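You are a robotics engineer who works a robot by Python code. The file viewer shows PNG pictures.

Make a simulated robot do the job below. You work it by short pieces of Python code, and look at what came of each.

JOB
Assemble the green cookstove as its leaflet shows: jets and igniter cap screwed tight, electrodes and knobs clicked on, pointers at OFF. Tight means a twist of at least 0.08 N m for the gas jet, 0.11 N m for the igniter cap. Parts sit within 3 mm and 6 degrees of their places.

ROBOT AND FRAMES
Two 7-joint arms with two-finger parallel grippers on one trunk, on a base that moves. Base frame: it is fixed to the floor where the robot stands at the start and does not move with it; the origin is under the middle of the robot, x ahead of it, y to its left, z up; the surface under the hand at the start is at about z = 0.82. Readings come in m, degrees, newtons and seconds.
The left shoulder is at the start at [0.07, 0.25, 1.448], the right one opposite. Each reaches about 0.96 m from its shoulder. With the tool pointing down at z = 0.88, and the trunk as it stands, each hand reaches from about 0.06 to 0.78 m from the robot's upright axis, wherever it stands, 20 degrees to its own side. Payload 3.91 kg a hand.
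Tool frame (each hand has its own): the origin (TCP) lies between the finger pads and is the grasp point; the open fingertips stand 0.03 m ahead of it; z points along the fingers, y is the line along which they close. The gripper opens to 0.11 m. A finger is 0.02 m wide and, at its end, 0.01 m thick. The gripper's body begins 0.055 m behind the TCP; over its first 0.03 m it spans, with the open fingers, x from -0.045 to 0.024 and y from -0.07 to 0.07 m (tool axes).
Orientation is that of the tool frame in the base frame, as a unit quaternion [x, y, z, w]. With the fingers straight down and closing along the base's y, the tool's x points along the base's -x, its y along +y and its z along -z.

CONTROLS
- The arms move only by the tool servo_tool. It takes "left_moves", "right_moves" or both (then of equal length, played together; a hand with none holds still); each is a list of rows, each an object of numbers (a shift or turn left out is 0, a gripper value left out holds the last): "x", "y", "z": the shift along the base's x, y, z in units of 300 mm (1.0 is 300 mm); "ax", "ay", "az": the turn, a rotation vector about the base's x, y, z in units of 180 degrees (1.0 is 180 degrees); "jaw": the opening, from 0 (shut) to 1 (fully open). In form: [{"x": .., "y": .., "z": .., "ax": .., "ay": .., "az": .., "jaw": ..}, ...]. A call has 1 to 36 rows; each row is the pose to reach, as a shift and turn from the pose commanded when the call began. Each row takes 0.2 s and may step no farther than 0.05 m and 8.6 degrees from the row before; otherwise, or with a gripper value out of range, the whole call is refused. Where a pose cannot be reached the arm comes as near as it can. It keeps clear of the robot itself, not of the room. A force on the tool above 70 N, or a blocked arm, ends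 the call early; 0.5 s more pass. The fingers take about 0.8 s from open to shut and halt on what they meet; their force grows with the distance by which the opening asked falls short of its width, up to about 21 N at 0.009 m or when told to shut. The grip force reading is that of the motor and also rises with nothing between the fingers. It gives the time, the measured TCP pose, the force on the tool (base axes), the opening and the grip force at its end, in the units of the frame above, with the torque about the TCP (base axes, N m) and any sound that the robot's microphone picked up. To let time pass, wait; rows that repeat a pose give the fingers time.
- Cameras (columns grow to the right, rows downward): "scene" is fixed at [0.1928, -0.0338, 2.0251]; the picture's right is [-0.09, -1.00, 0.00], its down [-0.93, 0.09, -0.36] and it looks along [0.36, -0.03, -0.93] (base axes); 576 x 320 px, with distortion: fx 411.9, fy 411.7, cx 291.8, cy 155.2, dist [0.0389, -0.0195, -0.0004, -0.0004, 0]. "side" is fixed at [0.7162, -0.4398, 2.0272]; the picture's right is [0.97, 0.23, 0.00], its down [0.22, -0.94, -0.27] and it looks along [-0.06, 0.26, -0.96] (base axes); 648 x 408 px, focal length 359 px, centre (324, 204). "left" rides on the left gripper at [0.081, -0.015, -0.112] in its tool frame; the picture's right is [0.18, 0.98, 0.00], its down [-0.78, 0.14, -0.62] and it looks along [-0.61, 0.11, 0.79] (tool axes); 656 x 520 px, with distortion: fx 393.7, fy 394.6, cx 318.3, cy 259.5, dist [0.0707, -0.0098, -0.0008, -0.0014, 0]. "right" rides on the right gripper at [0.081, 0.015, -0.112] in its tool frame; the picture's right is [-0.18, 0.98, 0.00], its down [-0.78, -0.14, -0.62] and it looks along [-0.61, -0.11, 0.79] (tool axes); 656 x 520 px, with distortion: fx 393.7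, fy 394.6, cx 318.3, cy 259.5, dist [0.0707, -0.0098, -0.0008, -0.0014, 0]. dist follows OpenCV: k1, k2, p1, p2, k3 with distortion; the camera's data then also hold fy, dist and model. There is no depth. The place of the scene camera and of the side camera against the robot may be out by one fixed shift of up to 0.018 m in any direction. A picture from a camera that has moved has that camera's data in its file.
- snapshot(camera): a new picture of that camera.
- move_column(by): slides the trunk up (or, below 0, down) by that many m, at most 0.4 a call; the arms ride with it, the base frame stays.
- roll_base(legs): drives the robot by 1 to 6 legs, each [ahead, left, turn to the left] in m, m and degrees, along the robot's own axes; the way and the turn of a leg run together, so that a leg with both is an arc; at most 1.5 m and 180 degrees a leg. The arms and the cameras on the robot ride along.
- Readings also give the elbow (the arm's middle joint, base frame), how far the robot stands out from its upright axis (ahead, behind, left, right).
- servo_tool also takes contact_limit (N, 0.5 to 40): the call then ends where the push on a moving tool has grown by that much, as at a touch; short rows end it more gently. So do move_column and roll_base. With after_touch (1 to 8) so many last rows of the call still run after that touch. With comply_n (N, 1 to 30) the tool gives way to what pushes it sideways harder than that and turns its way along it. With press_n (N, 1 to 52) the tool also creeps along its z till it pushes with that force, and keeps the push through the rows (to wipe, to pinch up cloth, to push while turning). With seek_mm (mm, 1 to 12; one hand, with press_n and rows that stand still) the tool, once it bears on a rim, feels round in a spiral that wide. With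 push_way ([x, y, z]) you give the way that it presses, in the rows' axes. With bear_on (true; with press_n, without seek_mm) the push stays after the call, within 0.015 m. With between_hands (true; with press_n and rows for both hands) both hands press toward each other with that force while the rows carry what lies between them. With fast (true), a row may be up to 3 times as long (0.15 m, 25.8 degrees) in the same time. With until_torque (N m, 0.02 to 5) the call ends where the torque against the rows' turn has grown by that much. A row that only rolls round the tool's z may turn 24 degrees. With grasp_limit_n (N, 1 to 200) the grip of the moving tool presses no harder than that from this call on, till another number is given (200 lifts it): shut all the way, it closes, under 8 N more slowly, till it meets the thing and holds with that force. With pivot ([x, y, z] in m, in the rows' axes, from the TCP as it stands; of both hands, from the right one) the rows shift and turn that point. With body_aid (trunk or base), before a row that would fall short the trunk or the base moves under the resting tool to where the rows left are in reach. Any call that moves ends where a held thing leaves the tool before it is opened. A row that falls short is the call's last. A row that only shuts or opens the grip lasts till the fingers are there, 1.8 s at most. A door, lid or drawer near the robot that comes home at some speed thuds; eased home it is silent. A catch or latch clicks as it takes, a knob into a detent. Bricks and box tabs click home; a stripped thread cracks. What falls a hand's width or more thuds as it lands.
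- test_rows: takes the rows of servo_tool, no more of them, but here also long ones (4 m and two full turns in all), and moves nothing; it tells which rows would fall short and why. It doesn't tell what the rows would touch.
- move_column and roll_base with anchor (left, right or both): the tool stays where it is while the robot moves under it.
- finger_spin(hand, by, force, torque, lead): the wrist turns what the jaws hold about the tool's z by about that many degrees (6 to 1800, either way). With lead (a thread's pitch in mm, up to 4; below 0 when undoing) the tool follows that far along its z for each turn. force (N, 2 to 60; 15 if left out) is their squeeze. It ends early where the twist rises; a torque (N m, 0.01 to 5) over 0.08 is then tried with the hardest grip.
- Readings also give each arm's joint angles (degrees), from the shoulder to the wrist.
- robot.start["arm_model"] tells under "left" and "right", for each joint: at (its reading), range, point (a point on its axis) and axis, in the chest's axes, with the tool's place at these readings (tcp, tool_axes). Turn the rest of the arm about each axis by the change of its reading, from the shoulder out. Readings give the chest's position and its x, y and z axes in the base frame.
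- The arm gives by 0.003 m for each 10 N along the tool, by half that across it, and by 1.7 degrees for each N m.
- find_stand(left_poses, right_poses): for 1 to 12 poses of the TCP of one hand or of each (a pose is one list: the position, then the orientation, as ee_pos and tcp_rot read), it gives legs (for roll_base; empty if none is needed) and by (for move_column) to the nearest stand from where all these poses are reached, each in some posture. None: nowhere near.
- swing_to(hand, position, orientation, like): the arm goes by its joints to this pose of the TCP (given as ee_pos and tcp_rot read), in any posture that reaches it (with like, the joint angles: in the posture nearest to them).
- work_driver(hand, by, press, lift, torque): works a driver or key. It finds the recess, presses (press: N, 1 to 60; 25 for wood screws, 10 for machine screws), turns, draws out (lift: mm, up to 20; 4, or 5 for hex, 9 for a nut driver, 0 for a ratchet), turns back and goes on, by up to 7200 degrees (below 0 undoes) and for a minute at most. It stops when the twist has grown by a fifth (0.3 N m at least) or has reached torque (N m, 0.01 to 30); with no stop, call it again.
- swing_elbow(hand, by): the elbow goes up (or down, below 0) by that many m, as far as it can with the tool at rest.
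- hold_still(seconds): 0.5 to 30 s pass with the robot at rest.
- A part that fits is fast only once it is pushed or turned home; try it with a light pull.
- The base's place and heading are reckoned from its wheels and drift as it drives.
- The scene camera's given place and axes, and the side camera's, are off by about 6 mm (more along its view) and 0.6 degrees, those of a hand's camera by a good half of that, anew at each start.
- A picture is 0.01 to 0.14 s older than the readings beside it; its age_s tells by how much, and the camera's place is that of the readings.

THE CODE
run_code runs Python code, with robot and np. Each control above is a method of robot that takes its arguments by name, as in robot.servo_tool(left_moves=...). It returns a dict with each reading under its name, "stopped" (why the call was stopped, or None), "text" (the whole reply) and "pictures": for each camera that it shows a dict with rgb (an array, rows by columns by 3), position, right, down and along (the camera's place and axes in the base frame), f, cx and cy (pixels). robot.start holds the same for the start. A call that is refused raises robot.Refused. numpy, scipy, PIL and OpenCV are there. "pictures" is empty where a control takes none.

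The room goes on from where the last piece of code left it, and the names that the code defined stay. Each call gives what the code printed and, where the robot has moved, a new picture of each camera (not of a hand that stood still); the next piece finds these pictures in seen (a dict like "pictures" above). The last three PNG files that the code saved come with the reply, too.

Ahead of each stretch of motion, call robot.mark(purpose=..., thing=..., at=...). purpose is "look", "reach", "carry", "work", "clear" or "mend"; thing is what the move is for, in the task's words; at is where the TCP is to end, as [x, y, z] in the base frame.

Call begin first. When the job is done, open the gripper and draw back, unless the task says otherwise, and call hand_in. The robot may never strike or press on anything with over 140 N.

Request:
begin()

```text
The code runs in /workdir/runs/start0.
time: 0.0
left_ee_pos: [0.6012, 0.3454, 1.1365]
left_tcp_rot: [0.001, 1.0, 0.0, -0.001]
left_force: [0.5, -0.3, -0.9]
left_ft_torque: [0.0, -0.01, -0.04]
left_grip_width: 0.11
left_grip_force: 0.1
left_joint angles: [35.4, 34.7, -22.6, 95.5, 45.7, -114.6, 23.9]
left_elbow: [0.2796, 0.4716, 1.1864]
right_ee_pos: [0.3962, -0.1546, 1.1204]
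right_tcp_rot: [0.0, 1.0, 0.0, -0.001]
right_force: [-0.2, -0.4, 0.5]
right_ft_torque: [-0.01, -0.03, -0.04]
right_grip_width: 0.1102
right_grip_force: 0.0
right_joint angles: [63.4, 45.3, -86.0, 130.2, -114.1, 90.5, -95.8]
right_elbow: [0.3353, -0.5201, 1.3144]
trunk travel left (down, up): [-0.883, 0.057]
robot x, y, heading: [-0.0026, -0.0024, -0.0]
stands out: [0.655, 0.29, 0.555, 0.591]
chest position: [0.0054, 0.0012, 1.4476]
chest axes: [[1.0, 0.0, -0.0035], [0.0, 1.0, -0.0002], [0.0035, 0.0002, 1.0]]
at 0 s; pictures: scene, right, left, side
```

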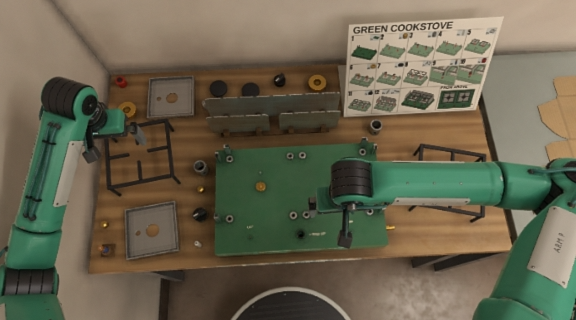

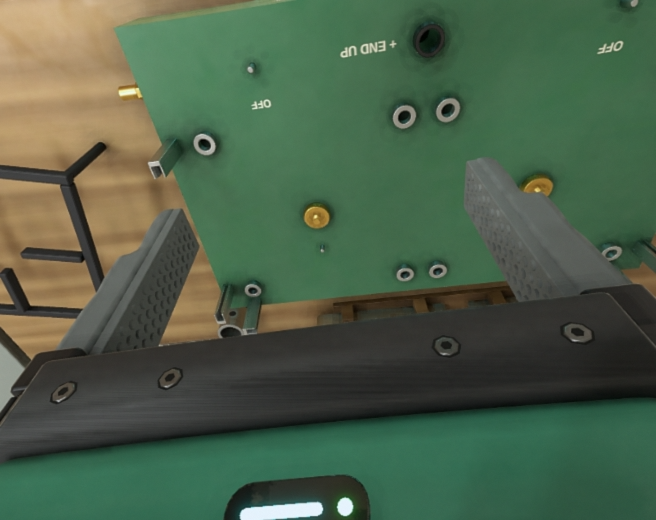

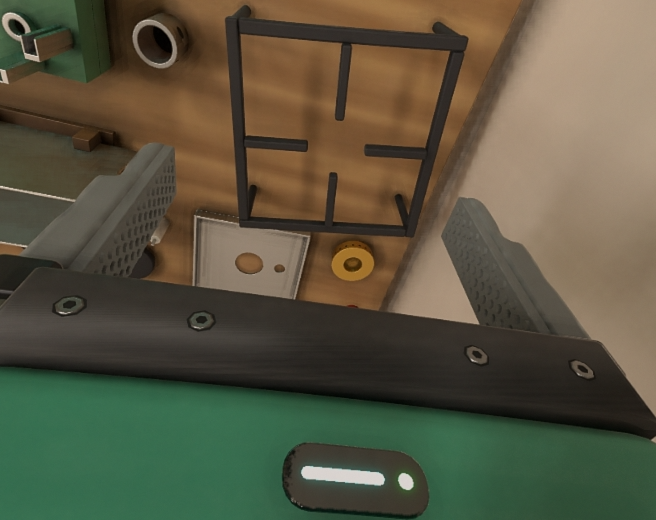

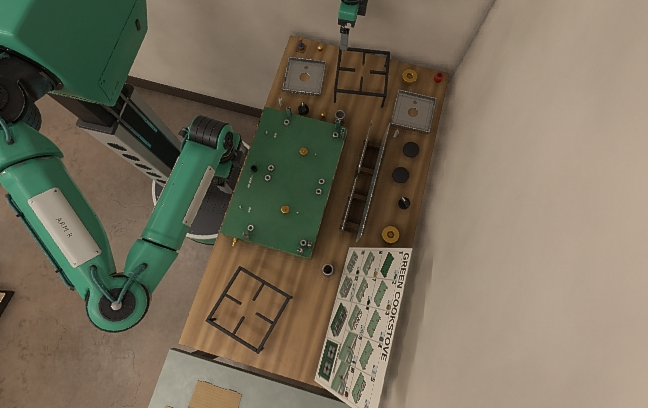

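```python
from PIL import Image
import cv2, os
print(os.getcwd())
print(robot.start.keys())
P=robot.start['pictures']
for k,v in P.items():
    print(k,{a:(b if a!='rgb' else b.shape) for a,b in v.items()})
def up(rgb,box,s,name):
    x0,y0,x1,y1=box
    im=cv2.resize(rgb[y0:y1,x0:x1],None,fx=s,fy=s,interpolation=cv2.INTER_CUBIC)
    Image.fromarray(im).save(name)
up(P['scene']['rgb'],(335,10,515,125),7,'a.png')
up(P['scene']['rgb'],(80,55,400,280),4,'b.png')
up(P['side']['rgb'],(190,20,470,408),3.5,'c.png')
print(robot.start['arm_model'])
print([m for m in dir(robot) if not m.startswith('_')])
```

```text
/workdir/runs/start0
dict_keys(['stopped', 'text', 'time', 'left_ee_pos', 'left_tcp_rot', 'left_force', 'left_ft_torque', 'left_grip_width', 'left_grip_force', 'left_joint angles', 'left_elbow', 'right_ee_pos', 'right_tcp_rot', 'right_force', 'right_ft_torque', 'right_grip_width', 'right_grip_force', 'right_joint angles', 'right_elbow', 'trunk travel left (down, up)', 'robot x, y, heading', 'stands out', 'chest position', 'chest axes', 'pictures', 'arm_model'])
scene {'position': array([ 0.1928, -0.0338,  2.0251]), 'right': array([-0.0917, -0.9958,  0.    ]), 'down': array([-0.9276,  0.0854, -0.3636]), 'along': array([ 0.3621, -0.0333, -0.9315]), 'f': 411.9, 'cx': 291.8, 'cy': 155.2, 'fy': 411.7, 'dist': array([ 0.0389, -0.0195, -0.0004, -0.0004,  0.    ]), 'model': 'radial', 'age_s': 0.038, 'rgb': (320, 576, 3)}
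right {'position': array([ 0.3139, -0.1383,  1.2321]), 'right': array([ 0.1795,  0.9838, -0.001 ]), 'down': array([ 0.7762, -0.141 ,  0.6145]), 'along': array([ 0.6044, -0.1111, -0.7889]), 'f': 393.7, 'cx': 318.3, 'cy': 259.5, 'fy': 394.6, 'dist': array([ 0.0707, -0.0098, -0.0008, -0.0014,  0.    ]), 'model': 'radial', 'age_s': 0.026, 'rgb': (520, 656, 3)}
left {'position': array([0.5195, 0.3288, 1.2492]), 'right': array([-1.789e-01,  9.839e-01,  7.000e-04]), 'down': array([0.7759, 0.1408, 0.6149]), 'along': array([ 0.605 ,  0.1105, -0.7885]), 'f': 393.7, 'cx': 318.3, 'cy': 259.5, 'fy': 394.6, 'dist': array([ 0.0707, -0.0098, -0.0008, -0.0014,  0.    ]), 'model': 'radial', 'age_s': 0.046, 'rgb': (520, 656, 3)}
side {'position': array([ 0.7162, -0.4398,  2.0272]), 'right': array([0.974 , 0.2266, 0.    ]), 'down': array([ 0.2182, -0.9376, -0.2708]), 'along': array([-0.0614,  0.2637, -0.9626]), 'f': 359.4, 'cx': 324.0, 'cy': 204.0, 'age_s': 0.049, 'rgb': (408, 648, 3)}
{'left': {'at': [35.38, 34.69, -22.57, 95.5, 45.71, -114.65, 23.93], 'range': [[-66.0, 170.0], [-23.0, 147.0], [-147.0, 147.0], [2.0, 144.0], [-164.0, 164.0], [-115.0, 115.0], [-172.0, 172.0]], 'point': [[0.0649, 0.1741, 0.0006], [0.0649, 0.2497, 0.0006], [0.1223, 0.318, -0.0796], [0.2738, 0.4711, -0.2596], [0.3831, 0.4381, -0.2223], [0.5914, 0.3454, -0.1161], [0.5918, 0.3454, -0.1711]], 'axis': [[0.0, -1.0, -0.0002], [0.8133, -0.0001, 0.5818], [-0.4784, -0.5693, 0.6686], [-0.0064, -0.7591, -0.6509], [-0.8282, 0.3688, -0.4219], [-0.4056, -0.914, -0.0028], [-0.0061, -0.0003, 1.0]], 'slides': [False, False, False, False, False, False, False], 'tcp': [0.5926, 0.3454, -0.3061], 'tool_axes': [[-1.0, 0.0, -0.0061], [0.0, 1.0, 0.0003], [0.0061, 0.0003, -1.0]]}, 'right': {'at': [63.38, 45.27, -86.0, 130.19, -114.08,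 90.49, -95.83], 'range': [[-66.0, 170.0], [-23.0, 147.0], [-147.0, 147.0], [2.0, 144.0], [-164.0, 164.0], [-115.0, 115.0], [-172.0, 172.0]], 'point': [[0.0649, -0.1747, 0.0005], [0.0649, -0.2503, 0.0005], [0.1405, -0.3356, -0.0371], [0.3303, -0.5204, -0.1299], [0.3606, -0.4044, -0.1368], [0.3862, -0.1541, -0.1345], [0.3865, -0.1541, -0.1895]], 'axis': [[0.0, -1.0, -0.0002], [-0.4449, 0.0002, -0.8956], [0.6303, -0.7103, -0.3133], [0.3995, -0.0493, 0.9154], [0.1017, 0.9948, 0.0091], [-0.9948, 0.1018, -0.0061], [0.0061, -0.0001, -1.0]], 'slides': [False, False, False, False, False, False, False], 'tcp': [0.3873, -0.1542, -0.3245], 'tool_axes': [[-1.0, 0.0002, -0.0061], [0.0002, 1.0, -0.0001], [0.0061, -0.0001, -1.0]]}}
['Refused', 'start']
at 0 s; pictures: a.png, b.png, c.png
```

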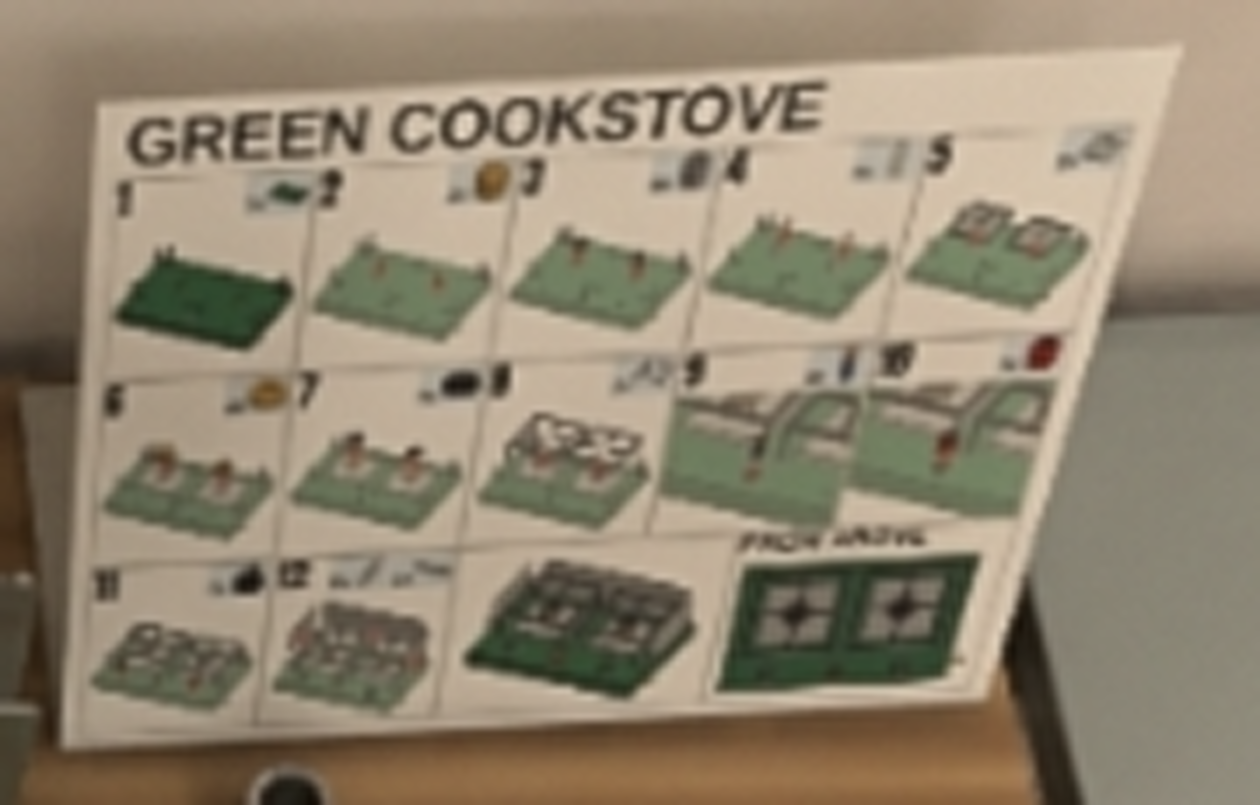

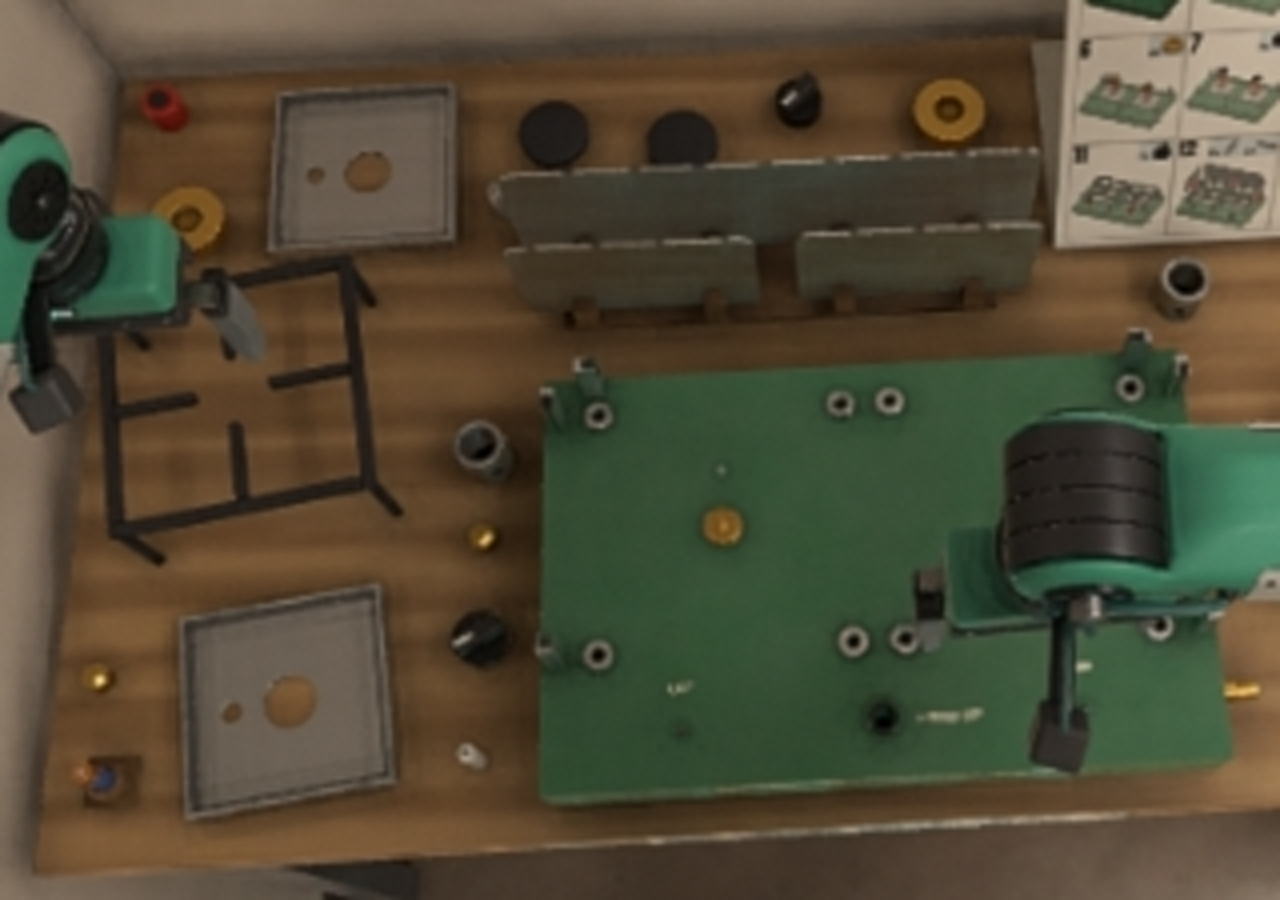

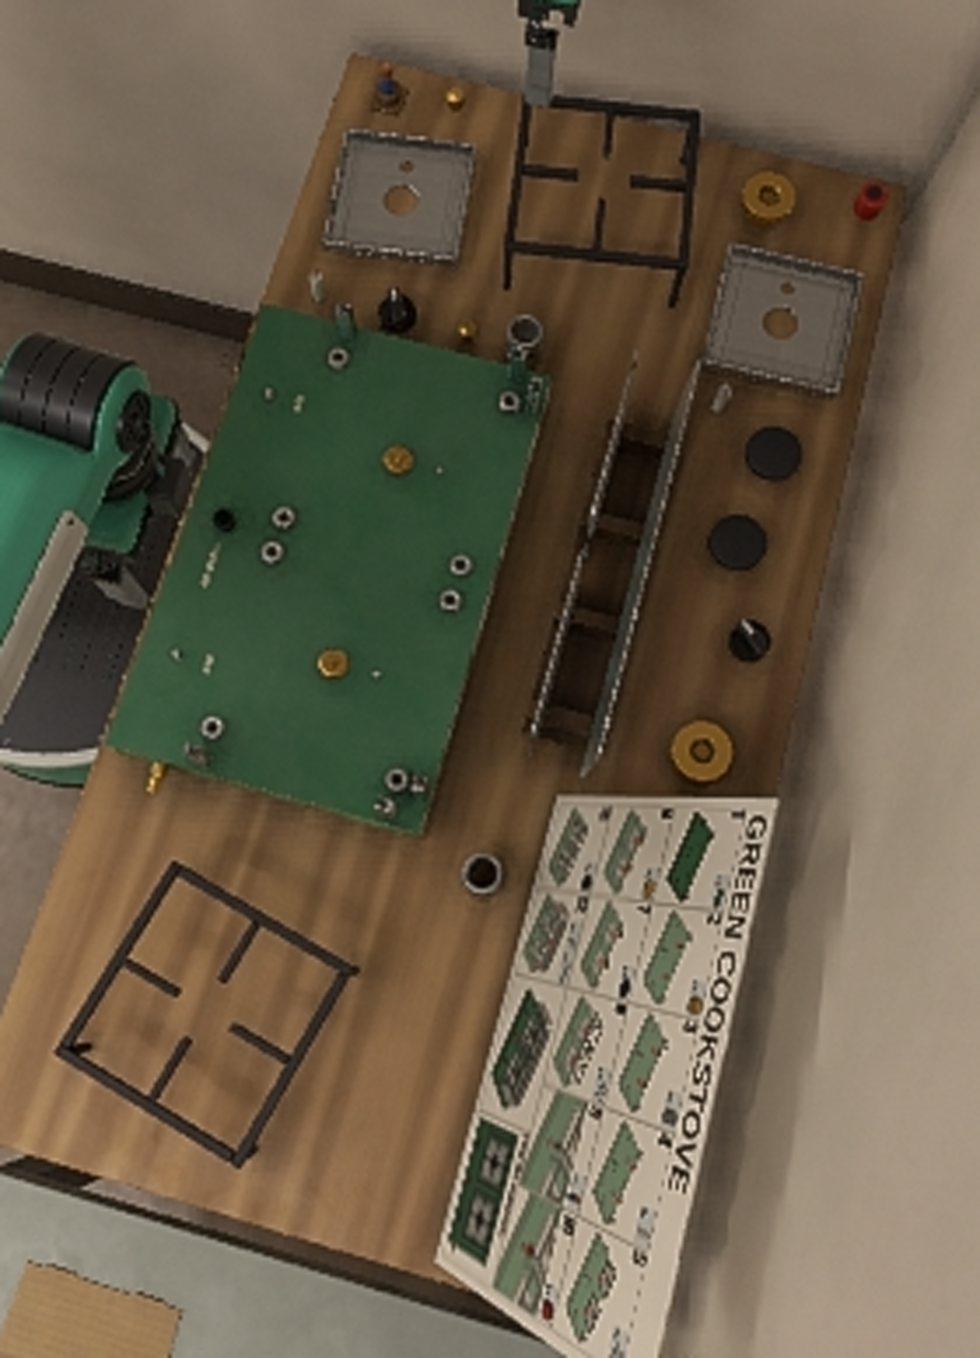

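```python
src='''
import numpy as np, cv2
from PIL import Image
from scipy.spatial.transform import Rotation as R
np.set_printoptions(precision=4,suppress=True,linewidth=160)
def KD(c):
    K=np.array([[c['f'],0,c['cx']],[0,c.get('fy',c['f']),c['cy']],[0,0,1.]])
    D=np.array(c.get('dist',np.zeros(5)),float)
    return K,D
def Rc(c):
    M=np.array([c['right'],c['down'],c['along']],float)
    u,s,vt=np.linalg.svd(M); return u@vt
def ray(c,uv):
    K,D=KD(c)
    p=cv2.undistortPoints(np.array(uv,float).reshape(-1,1,2),K,D).reshape(-1,2)
    d=np.c_[p,np.ones(len(p))]@Rc(c)
    d/=np.linalg.norm(d,axis=1)[:,None]
    return d if np.ndim(uv)>1 else d[0]
def onz(c,uv,z):
    d=ray(c,uv); o=np.array(c['position'])
    t=(z-o[2])/d[...,2]
    return o+d*t[...,None] if np.ndim(uv)>1 else o+d*t
def proj(c,P):
    K,D=KD(c); Q=(np.array(P,float).reshape(-1,3)-np.array(c['position']))@Rc(c).T
    uv,_=cv2.projectPoints(Q,np.zeros(3),np.zeros(3),K,D)
    uv=uv.reshape(-1,2)
    return uv if np.ndim(P)>1 else uv[0]
def tri(obs):
    A=np.zeros((3,3));b=np.zeros(3)
    for c,uv in obs:
        d=ray(c,uv);M=np.eye(3)-np.outer(d,d);A+=M;b+=M@np.array(c['position'])
    p=np.linalg.solve(A,b)
    return p,[np.round(proj(c,p)-np.array(uv),1) for c,uv in obs]
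def crop(c,box,s,name,grid=0,pts=None,gam=1.0):
    rgb=c['rgb'] if isinstance(c,dict) else c
    x0,y0,x1,y1=[int(b) for b in box]
    x0=max(x0,0);y0=max(y0,0);x1=min(x1,rgb.shape[1]);y1=min(y1,rgb.shape[0])
    im=cv2.resize(np.asarray(rgb[y0:y1,x0:x1],np.float32),None,fx=s,fy=s,interpolation=cv2.INTER_CUBIC)
    im=(255*np.clip(im/255,0,1)**gam).astype(np.uint8).copy()
    if grid:
        for x in range((x0//grid+1)*grid,x1,grid):
            X=int((x-x0+.5)*s);cv2.line(im,(X,0),(X,8),(255,255,0),1);cv2.putText(im,str(x),(X-12,20),0,.4,(255,255,0),1)
            for y in range((y0//grid+1)*grid,y1,grid):
                Y=int((y-y0+.5)*s);cv2.circle(im,(X,Y),1,(255,255,0),-1)
        for y in range((y0//grid+1)*grid,y1,grid):
            Y=int((y-y0+.5)*s);cv2.line(im,(0,Y),(8,Y),(255,255,0),1);cv2.putText(im,str(y),(10,Y+4),0,.4,(255,255,0),1)
    if pts is not None:
        for p in np.array(pts).reshape(-1,2):
            cv2.circle(im,(int(round((p[0]-x0+.5)*s-.5)),int(round((p[1]-y0+.5)*s-.5))),1,(255,0,255),-1)
    if name: Image.fromarray(im).save(name)
    return im
def avg(cam,n=6):
    L=[robot.snapshot(camera=cam)['pictures'][cam] for i in range(n)]
    c=dict(L[-1]); c['rgb']=np.mean([l['rgb'].astype(np.float32) for l in L],0); return c
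'''
open('lib.py','w').write(src); exec(src)
S0=avg('scene',10); D0=avg('side',10); L0=avg('left',4); R0=avg('right',4)
crop(S0,(335,10,515,125),7,'a.png')
crop(S0,(80,55,290,280),6,'b.png',grid=10,gam=.8)
crop(D0,(250,20,460,200),6,'c.png',grid=10,gam=.8)
```

```text
at 0 s; pictures: a.png, b.png, c.png
```

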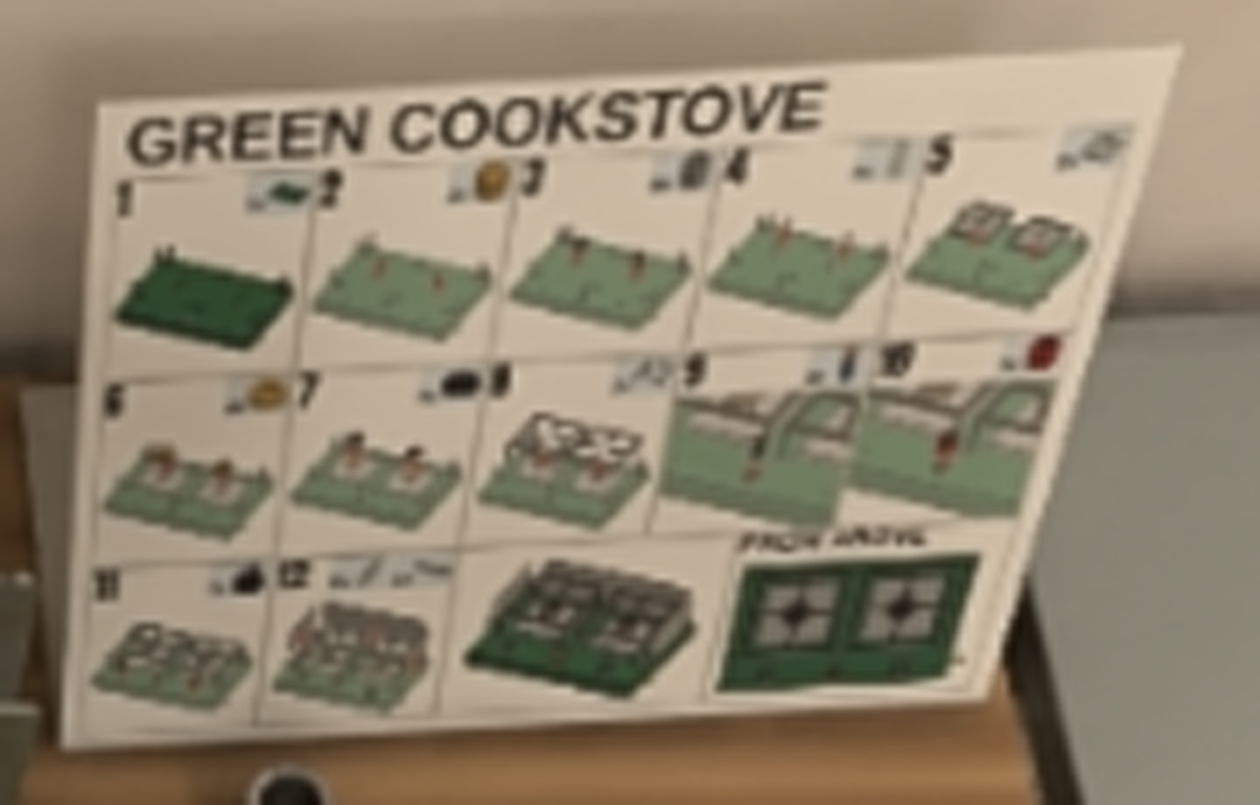

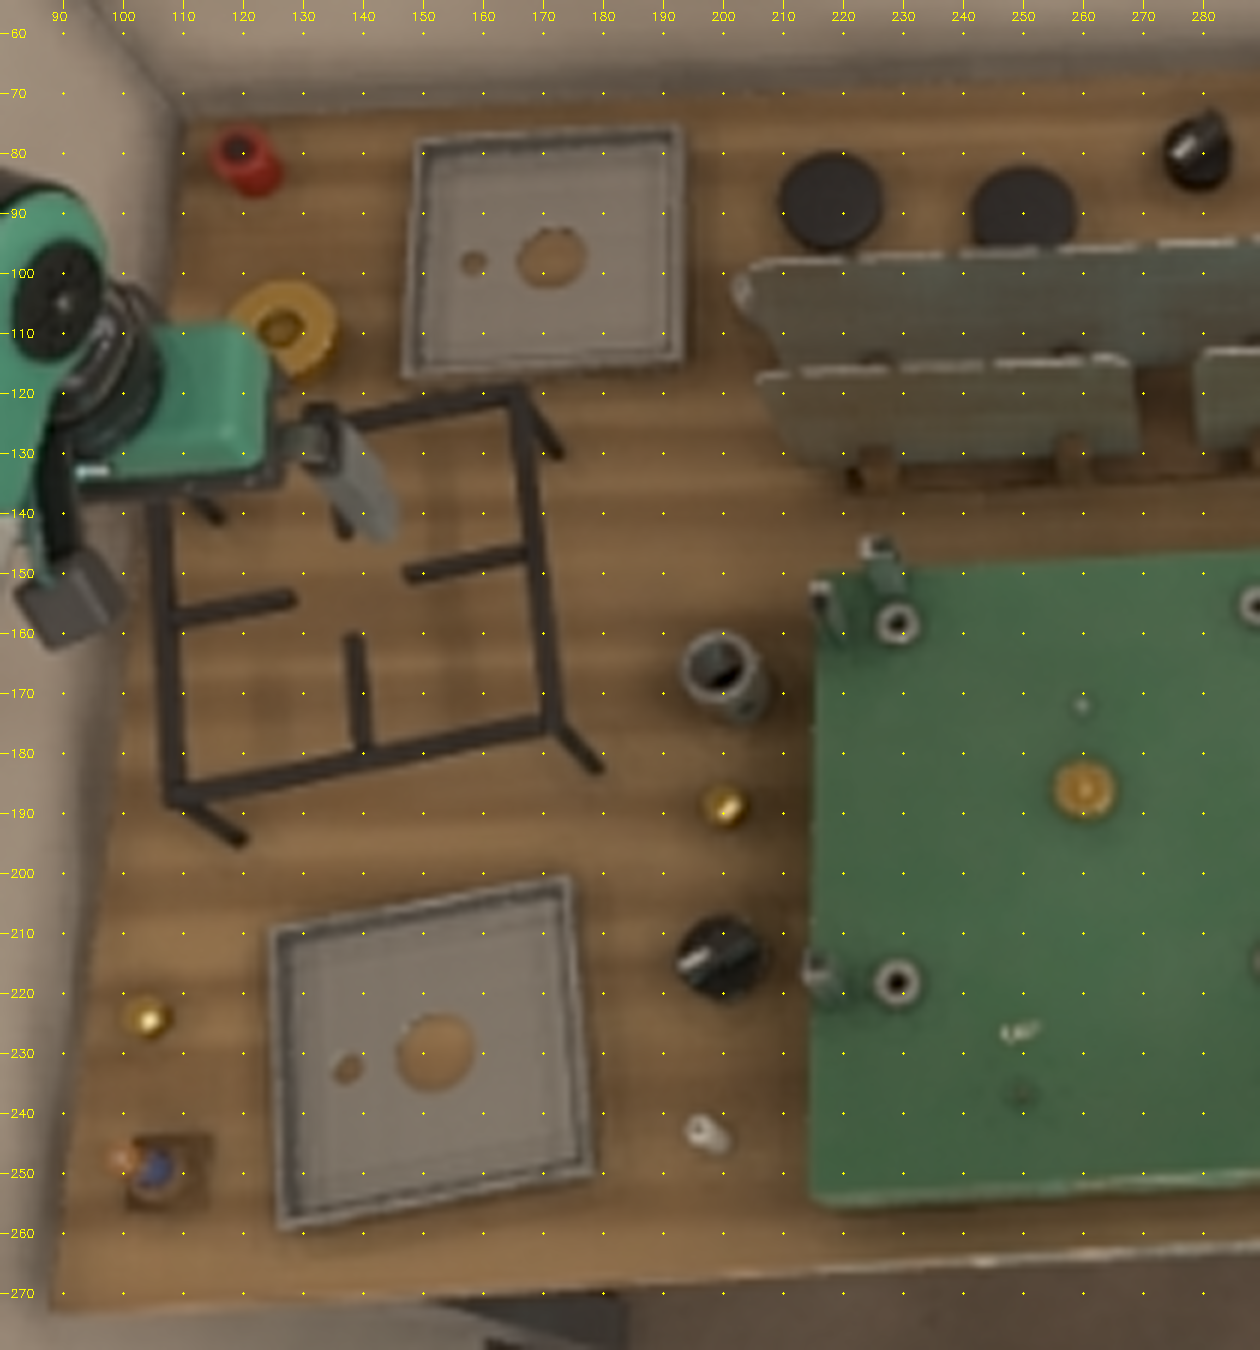

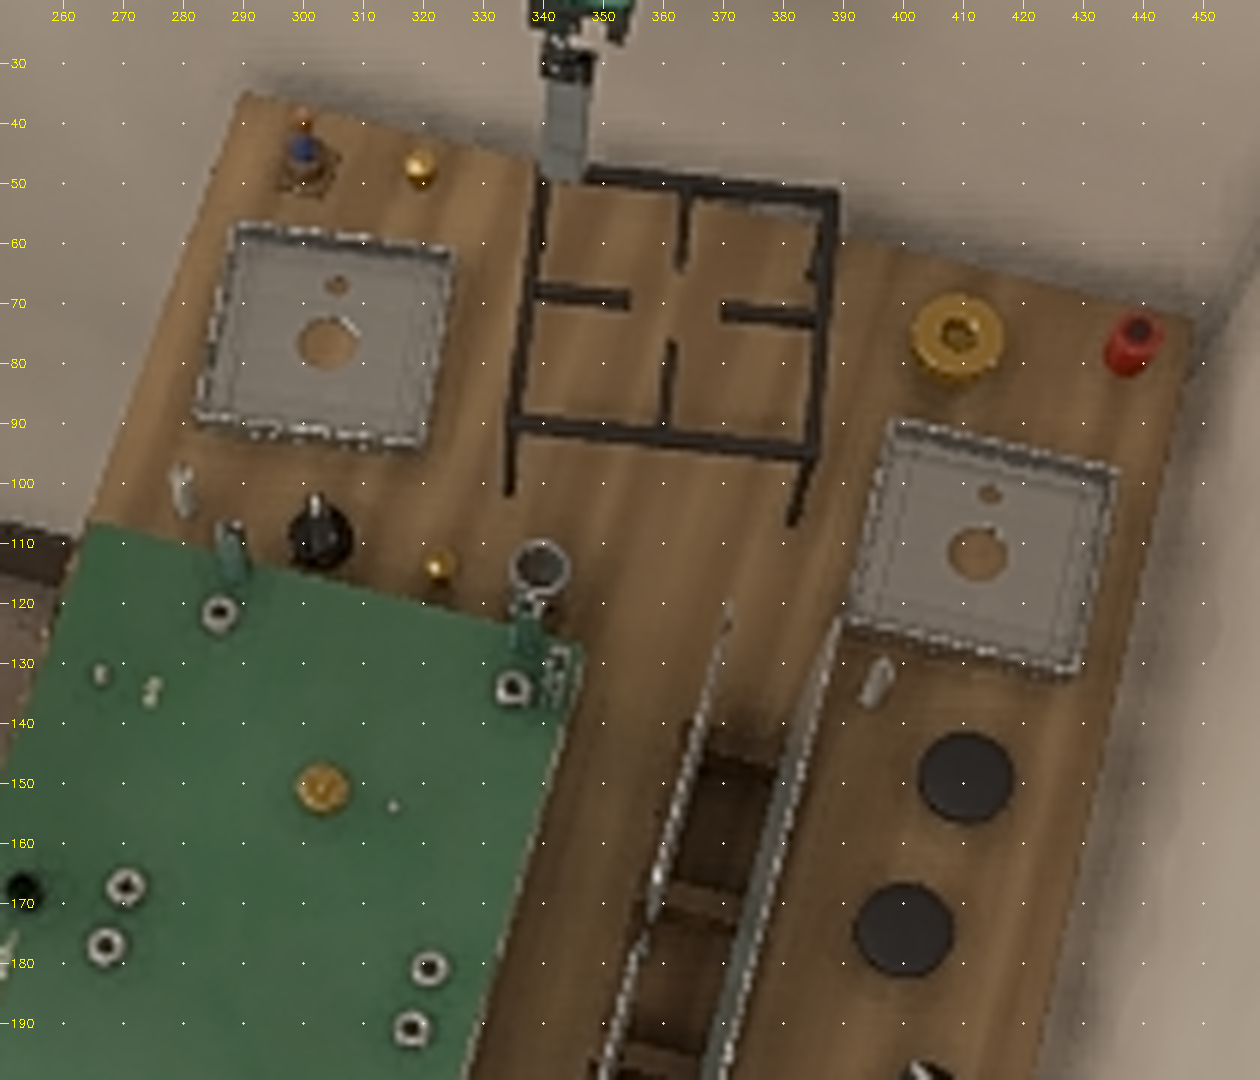

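```python
crop(S0,(270,60,520,270),5,'a.png',grid=10,gam=.8)
crop(D0,(195,170,425,370),5.5,'b.png',grid=10,gam=.8)
crop(R0,(100,0,656,350),2.3,'c.png',grid=50,gam=.8)
pairs={'jetA':((200.3,188.7),(322.5,114)),'jetB':((104.2,224.2),(319.7,47.3)),'seatL':((260.2,186),(303.3,151)),
'pinL':((259.8,172),(315,153.7)),'sockFL':((229,218.3),(286,121.5)),'sockBL':((229.2,158.3),(335,134.3)),
'tubeA':((199.3,165.7),(339.5,114)),'cap':((119.2,79.3),(439.3,74.5)),'headA':((126.3,109.2),(409.3,75.3)),
'trayA':((152,230),(304.2,76.7)),'trayB':((171.3,97.5),(412.3,111.7)),'bcapA':((218,88),(410.5,149)),
'batt':((99.7,247.5),(300.2,39.5)),'elA':((196.3,243),(279.7,98.5)),'elB':((203,102),(396.5,131)),'tabcornerFL':((87.5,273),(290.5,34.5)),'tabBL':((110,74),(448.5,73))}
for k,(a,b) in pairs.items():
    print(k,*tri([(S0,a),(D0,b)]))
```

```text
jetA [0.561  0.1996 0.8753] [array([-0.3, -0.2]), array([-0.2,  0.2])]
jetB [0.4847 0.4694 0.8749] [array([-1.4, -0.9]), array([-0.8,  0.9])]
seatL [0.5371 0.0236 0.926 ] [array([-0.3, -0.2]), array([-0.2,  0.2])]
pinL [0.5775 0.022  0.9283] [array([-0.3, -0.2]), array([-0.2,  0.2])]
sockFL [0.4538 0.1133 0.9294] [array([-0.5, -0.4]), array([-0.4,  0.3])]
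sockBL [0.6266 0.1059 0.9282] [array([-0.2, -0.2]), array([-0.2,  0.2])]
tubeA [0.6222 0.1967 0.9035] [array([-0.6, -0.4]), array([-0.4,  0.4])]
cap [0.9427 0.4469 0.8881] [array([-0.3, -0.2]), array([-0.2,  0.2])]
headA [0.8365 0.4217 0.8835] [array([-0.4, -0.3]), array([-0.3,  0.3])]
trayA [0.4569 0.3388 0.8657] [array([-0.9, -0.7]), array([-0.6,  0.6])]
trayB [0.8746 0.2883 0.8663] [array([-0., -0.]), array([-0.,  0.])]
bcapA [0.8912 0.1384 0.8741] [array([0.1, 0.1]), array([ 0.1, -0.1])]
batt [0.4136 0.4609 0.9085] [array([-1.1, -0.7]), array([-0.6,  0.7])]
elA [0.402  0.2078 0.9028] [array([-1. , -0.7]), array([-0.7,  0.6])]
elB [0.8293 0.1813 0.9008] [array([0.2, 0.2]), array([ 0.2, -0.2])]
tabcornerFL [0.3582 0.5095 0.8631] [array([-1.7, -1.1]), array([-0.9,  1. ])]
tabBL [0.9833 0.4882 0.8574] [array([0.4, 0.4]), array([ 0.3, -0.4])]
at 0 s; pictures: a.png, b.png, c.png
```

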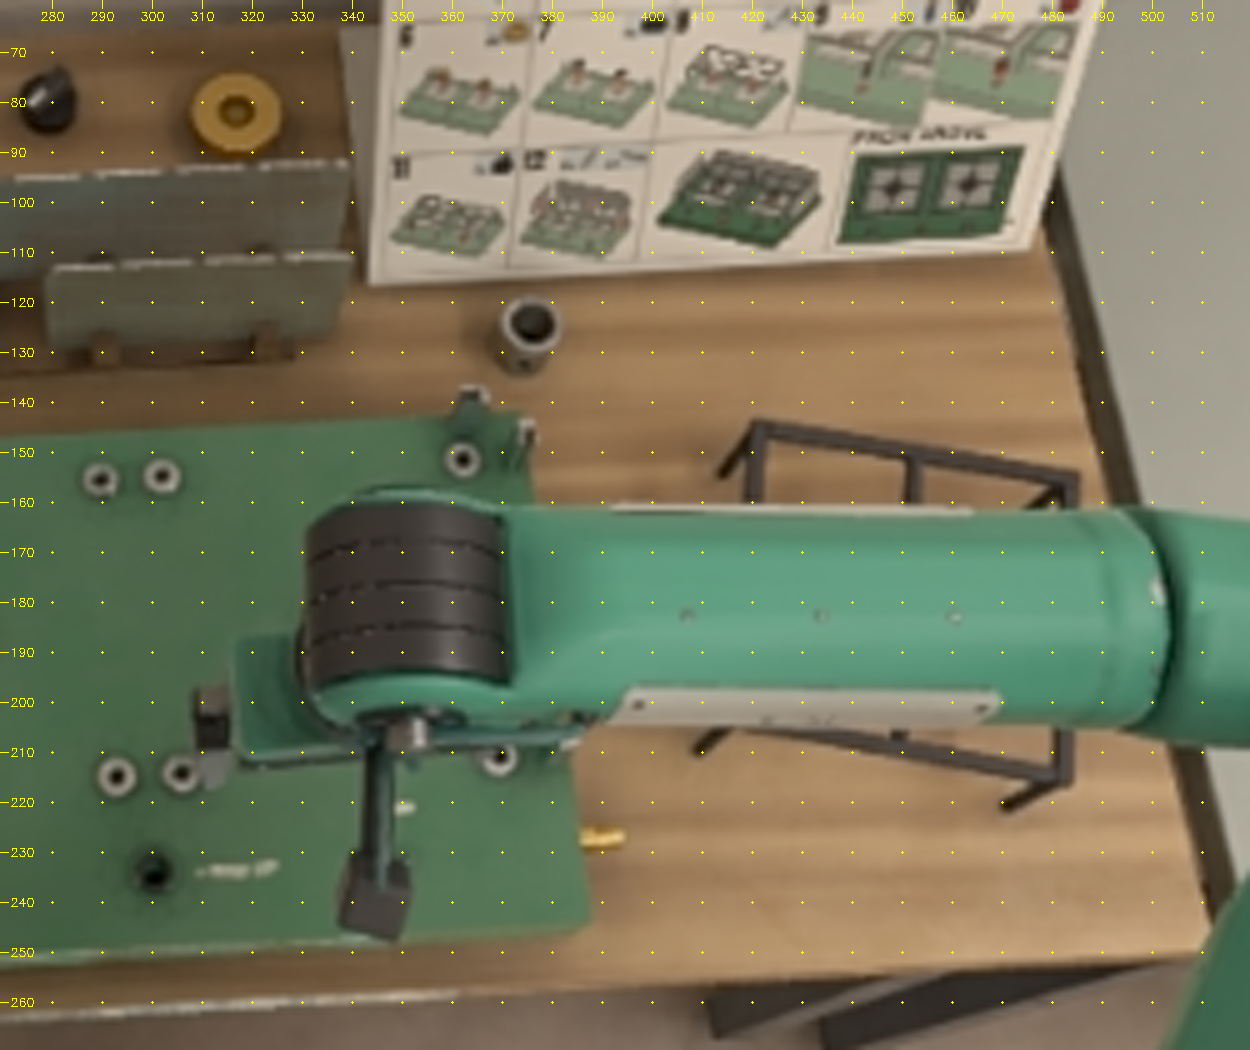

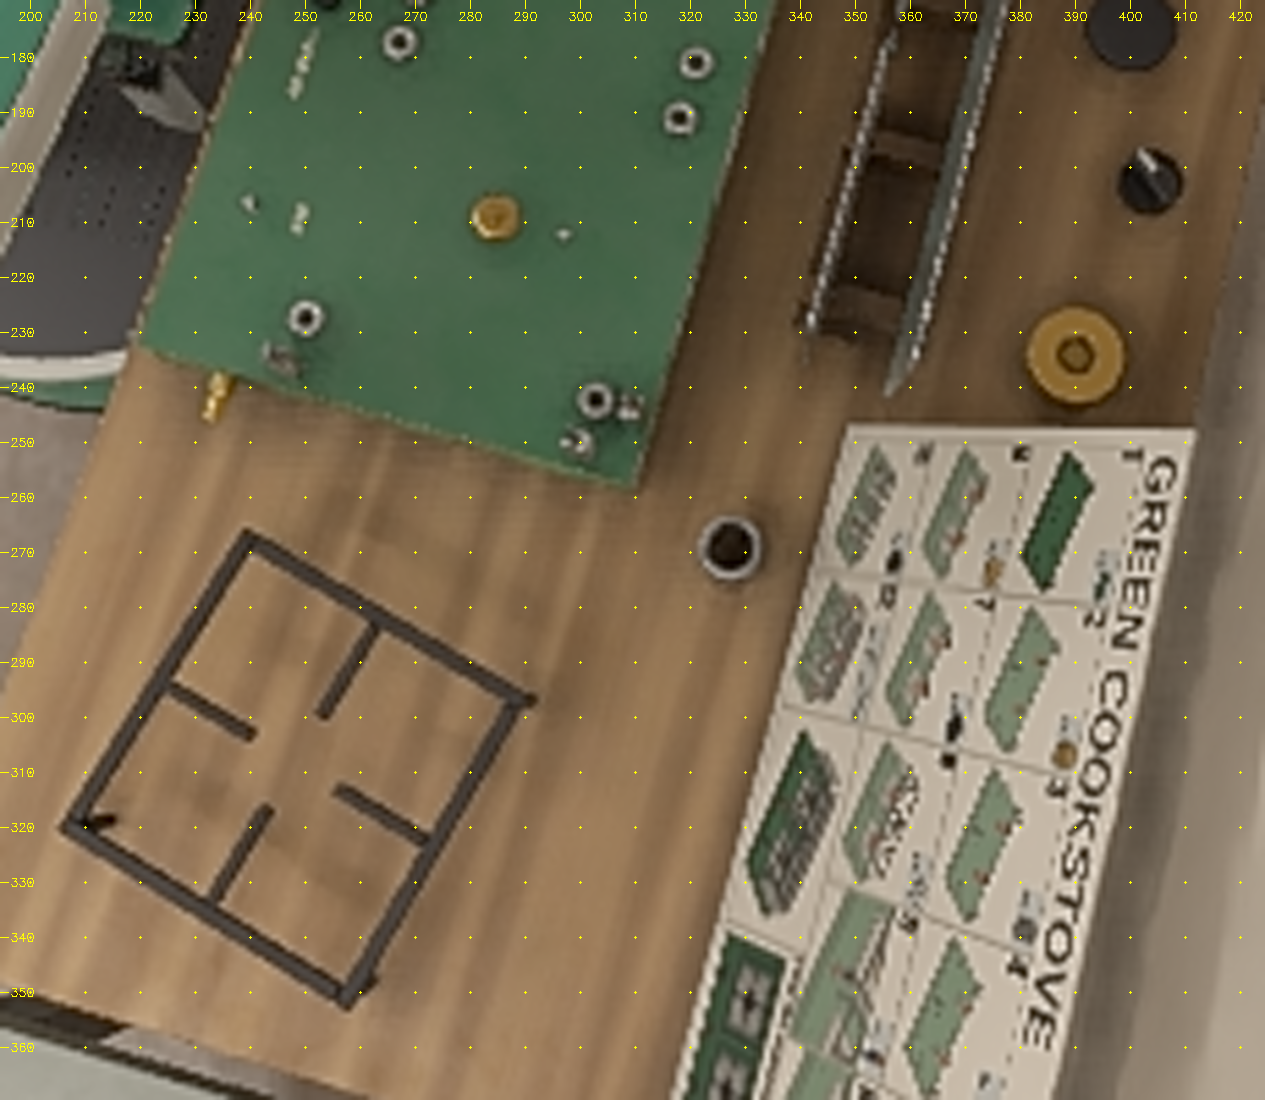

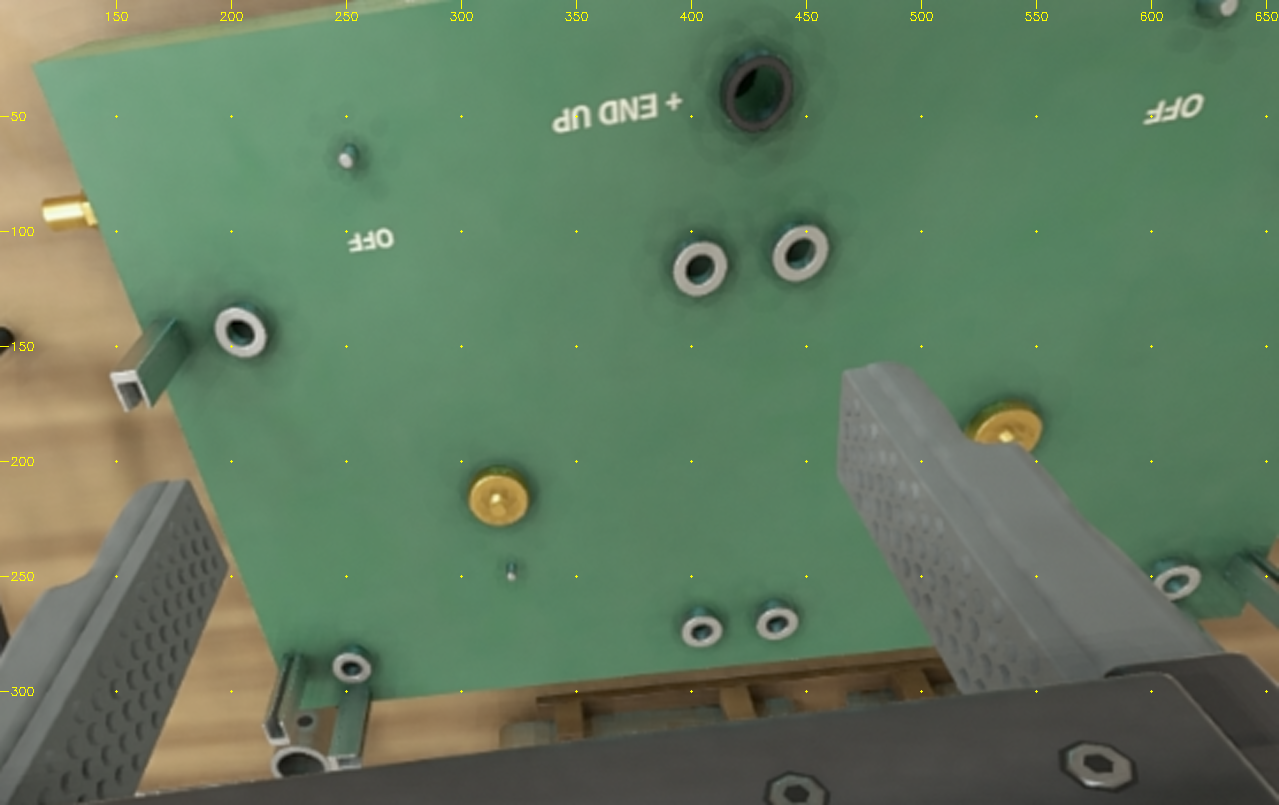

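```python
for k,(a,b) in {'TL':((349.3,24.5),(412,247.5)),'BL':((343.7,116.5),(349,247)),'BR':((476,110),(314,378))}.items():
    print(k,*tri([(S0,a),(D0,b)]))
obs={
'sFR':dict(S=(369.5,211),D=(250.2,227.5),R=(204,144)),
'sBR':dict(S=(362.3,151.6),D=(302.9,242.2),R=(252.4,289.8)),
'sFM1':dict(S=(306,214.2),D=(267.1,177.2),R=(403.8,116.3)),
'sFM2':dict(S=(293,215),D=(270.4,167.3),R=(447.5,109.3)),
'sBM1':dict(S=(302,154.8),D=(318.1,191),R=(404.5,273.8)),
'sBM2':dict(S=(289.7,155.5),D=(321,181),R=(437.5,270.2)),
'sBL':dict(S=(229.2,158.3),D=(335,134.3),R=(611,252.5),L=(14,24)),
'tubeA':dict(S=(199.3,165.7),D=(339.5,114),L=(156,43)),
'headA':dict(S=(126.3,109.2),D=(409.3,75.3),L=(352.5,262.5)),
'trayB':dict(S=(171.3,97.5),D=(412.3,111.7),L=(249,263)),
'tubeB':dict(S=(375.8,124.3),D=(327.3,269.2),R=(229.5,331)),
}
C=dict(S=S0,D=D0,R=R0,L=L0)
for k,o in obs.items():
    print(k,*tri([(C[c],u) for c,u in o.items()]))
    print('    SD',tri([(C[c],o[c]) for c in 'SD'])[0])
crop(L0,(0,0,656,330),2,'a.png',grid=50,gam=.8)
```

```text
TL [ 0.9008 -0.2531  1.1248] [array([0.1, 0.1]), array([ 0.1, -0.1])]
BL [ 0.7534 -0.2468  0.8764] [array([-0.2, -0.1]), array([-0.1,  0.1])]
BR [ 0.7317 -0.6468  0.8917] [array([-1.2, -0.5]), array([-1. ,  0.9])]
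sFR [ 0.4343 -0.2643  0.9041] [array([-2.6,  3.5]), array([0.1, 1. ]), array([-3.5, 11.1])]
    SD [ 0.4386 -0.2664  0.9297]
sBR [ 0.6113 -0.2729  0.8979] [array([-2.4,  4. ]), array([0.8, 1.7]), array([-1.9,  8.1])]
    SD [ 0.6105 -0.2738  0.9324]
sFM1 [ 0.4405 -0.0911  0.9102] [array([-1.7,  3.2]), array([-0.6,  1.1]), array([-0.6, 13. ])]
    SD [ 0.4454 -0.0943  0.93  ]
sFM2 [ 0.4418 -0.0558  0.9101] [array([-1.5,  3.2]), array([-0.7,  1.3]), array([ 0.2, 13. ])]
    SD [ 0.4466 -0.059   0.93  ]
sBM1 [ 0.618  -0.0969  0.8987] [array([-2. ,  3.7]), array([0.5, 1.6]), array([-0.8,  8.3])]
    SD [ 0.6176 -0.1017  0.9295]
sBM2 [ 0.6192 -0.0609  0.8988] [array([-2. ,  3.7]), array([0.4, 1.6]), array([-0.8,  8.4])]
    SD [ 0.6189 -0.0665  0.9291]
sBL [0.6227 0.1146 0.8988] [array([-1.7,  5. ]), array([-1. ,  1.6]), array([0.6, 6. ]), array([ 1.8, 16.8])]
    SD [0.6266 0.1059 0.9282]
tubeA [0.6191 0.2063 0.8815] [array([-2.3,  3.4]), array([-0.9,  1. ]), array([-4.7, 16. ])]
    SD [0.6222 0.1967 0.9035]
headA [0.8383 0.4337 0.855 ] [array([-0.8,  3.7]), array([-1. ,  2.4]), array([ 0.9, 12.1])]
    SD [0.8365 0.4217 0.8835]
trayB [0.8776 0.2985 0.8368] [array([-0.7,  3.9]), array([-0.7,  1.9]), array([ 0.2, 11.2])]
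    SD [0.8746 0.2883 0.8663]
tubeB [ 0.7064 -0.3354  0.8681] [array([-2. ,  4.5]), array([1.1, 2. ]), array([-0.6,  7.5])]
    SD [ 0.7023 -0.3336  0.9086]
at 0 s; pictures: a.png
```

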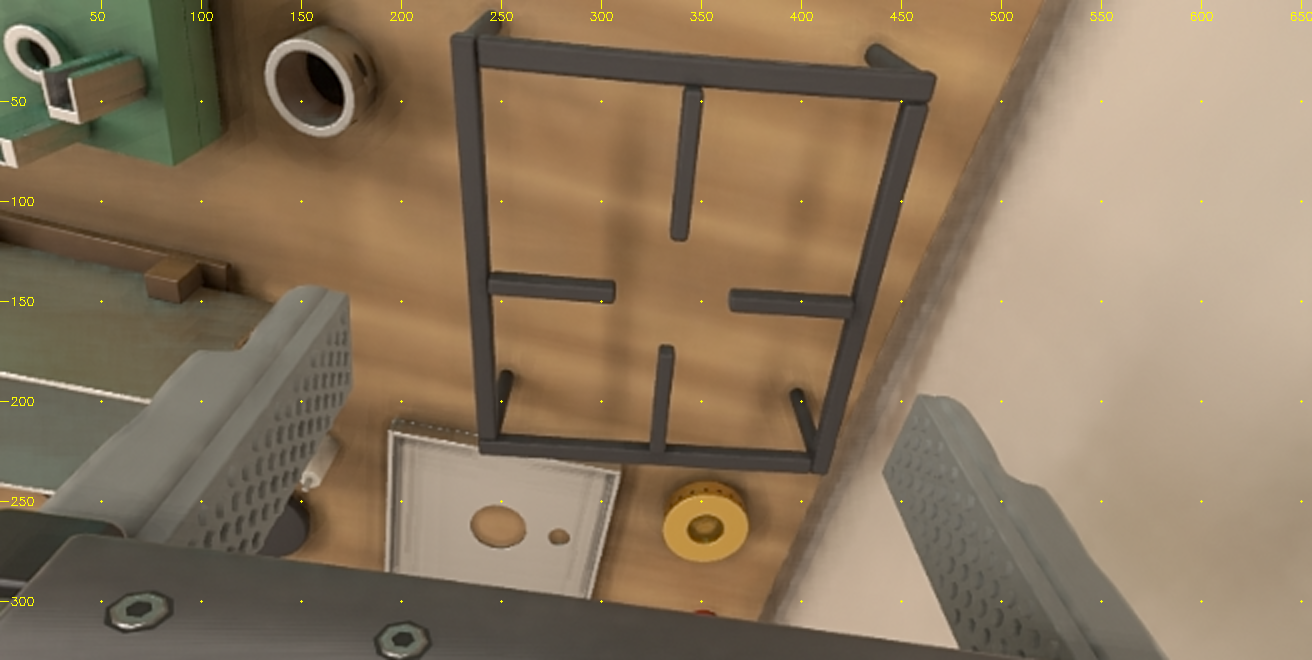

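```python
crop(D0,(0,0,330,260),4,'a.png',grid=20,gam=.7)
crop(S0,(0,0,576,320),2.3,'b.png',grid=20,gam=.7)
for uv in [(135,84),(200,101),(258,115)]: print(onz(D0,uv,0.03))
for uv in [(167,285),(168,315)]: print(onz(S0,uv,0.03))
for k in ['left','right']:
    for P_ in [[.95,.47,.86],[.9,-.18,.86],[.4,.21,.87]]:
        try:
            r=robot.find_stand(**{k+'_poses':[P_+[0,1,0,0]]}); print(k,P_,r['text'])
        except Exception as e: print(e)
```

```text
[-0.764  0.608  0.03 ]
[-0.3217  0.5853  0.03  ]
[0.06   0.5733 0.03  ]
[0.3819 0.5255 0.03  ]
[0.2527 0.518  0.03  ]
left [0.95, 0.47, 0.86] legs: [[0.3, 0.15, 0.0]]
by: -0.2
left [0.9, -0.18, 0.86] legs: [[0.3, -0.225, 0.0]]
by: -0.2
left [0.4, 0.21, 0.87] legs: []
by: 0.0
right [0.95, 0.47, 0.86] legs: [[0.225, 0.15, 0.0], [0.0, 0.0, 60.0]]
by: -0.3
right [0.9, -0.18, 0.86] legs: [[0.3, 0.0, 0.0]]
by: -0.1
right [0.4, 0.21, 0.87] legs: []
by: -0.2
at 0 s; pictures: scene, side, a.png, b.png
```

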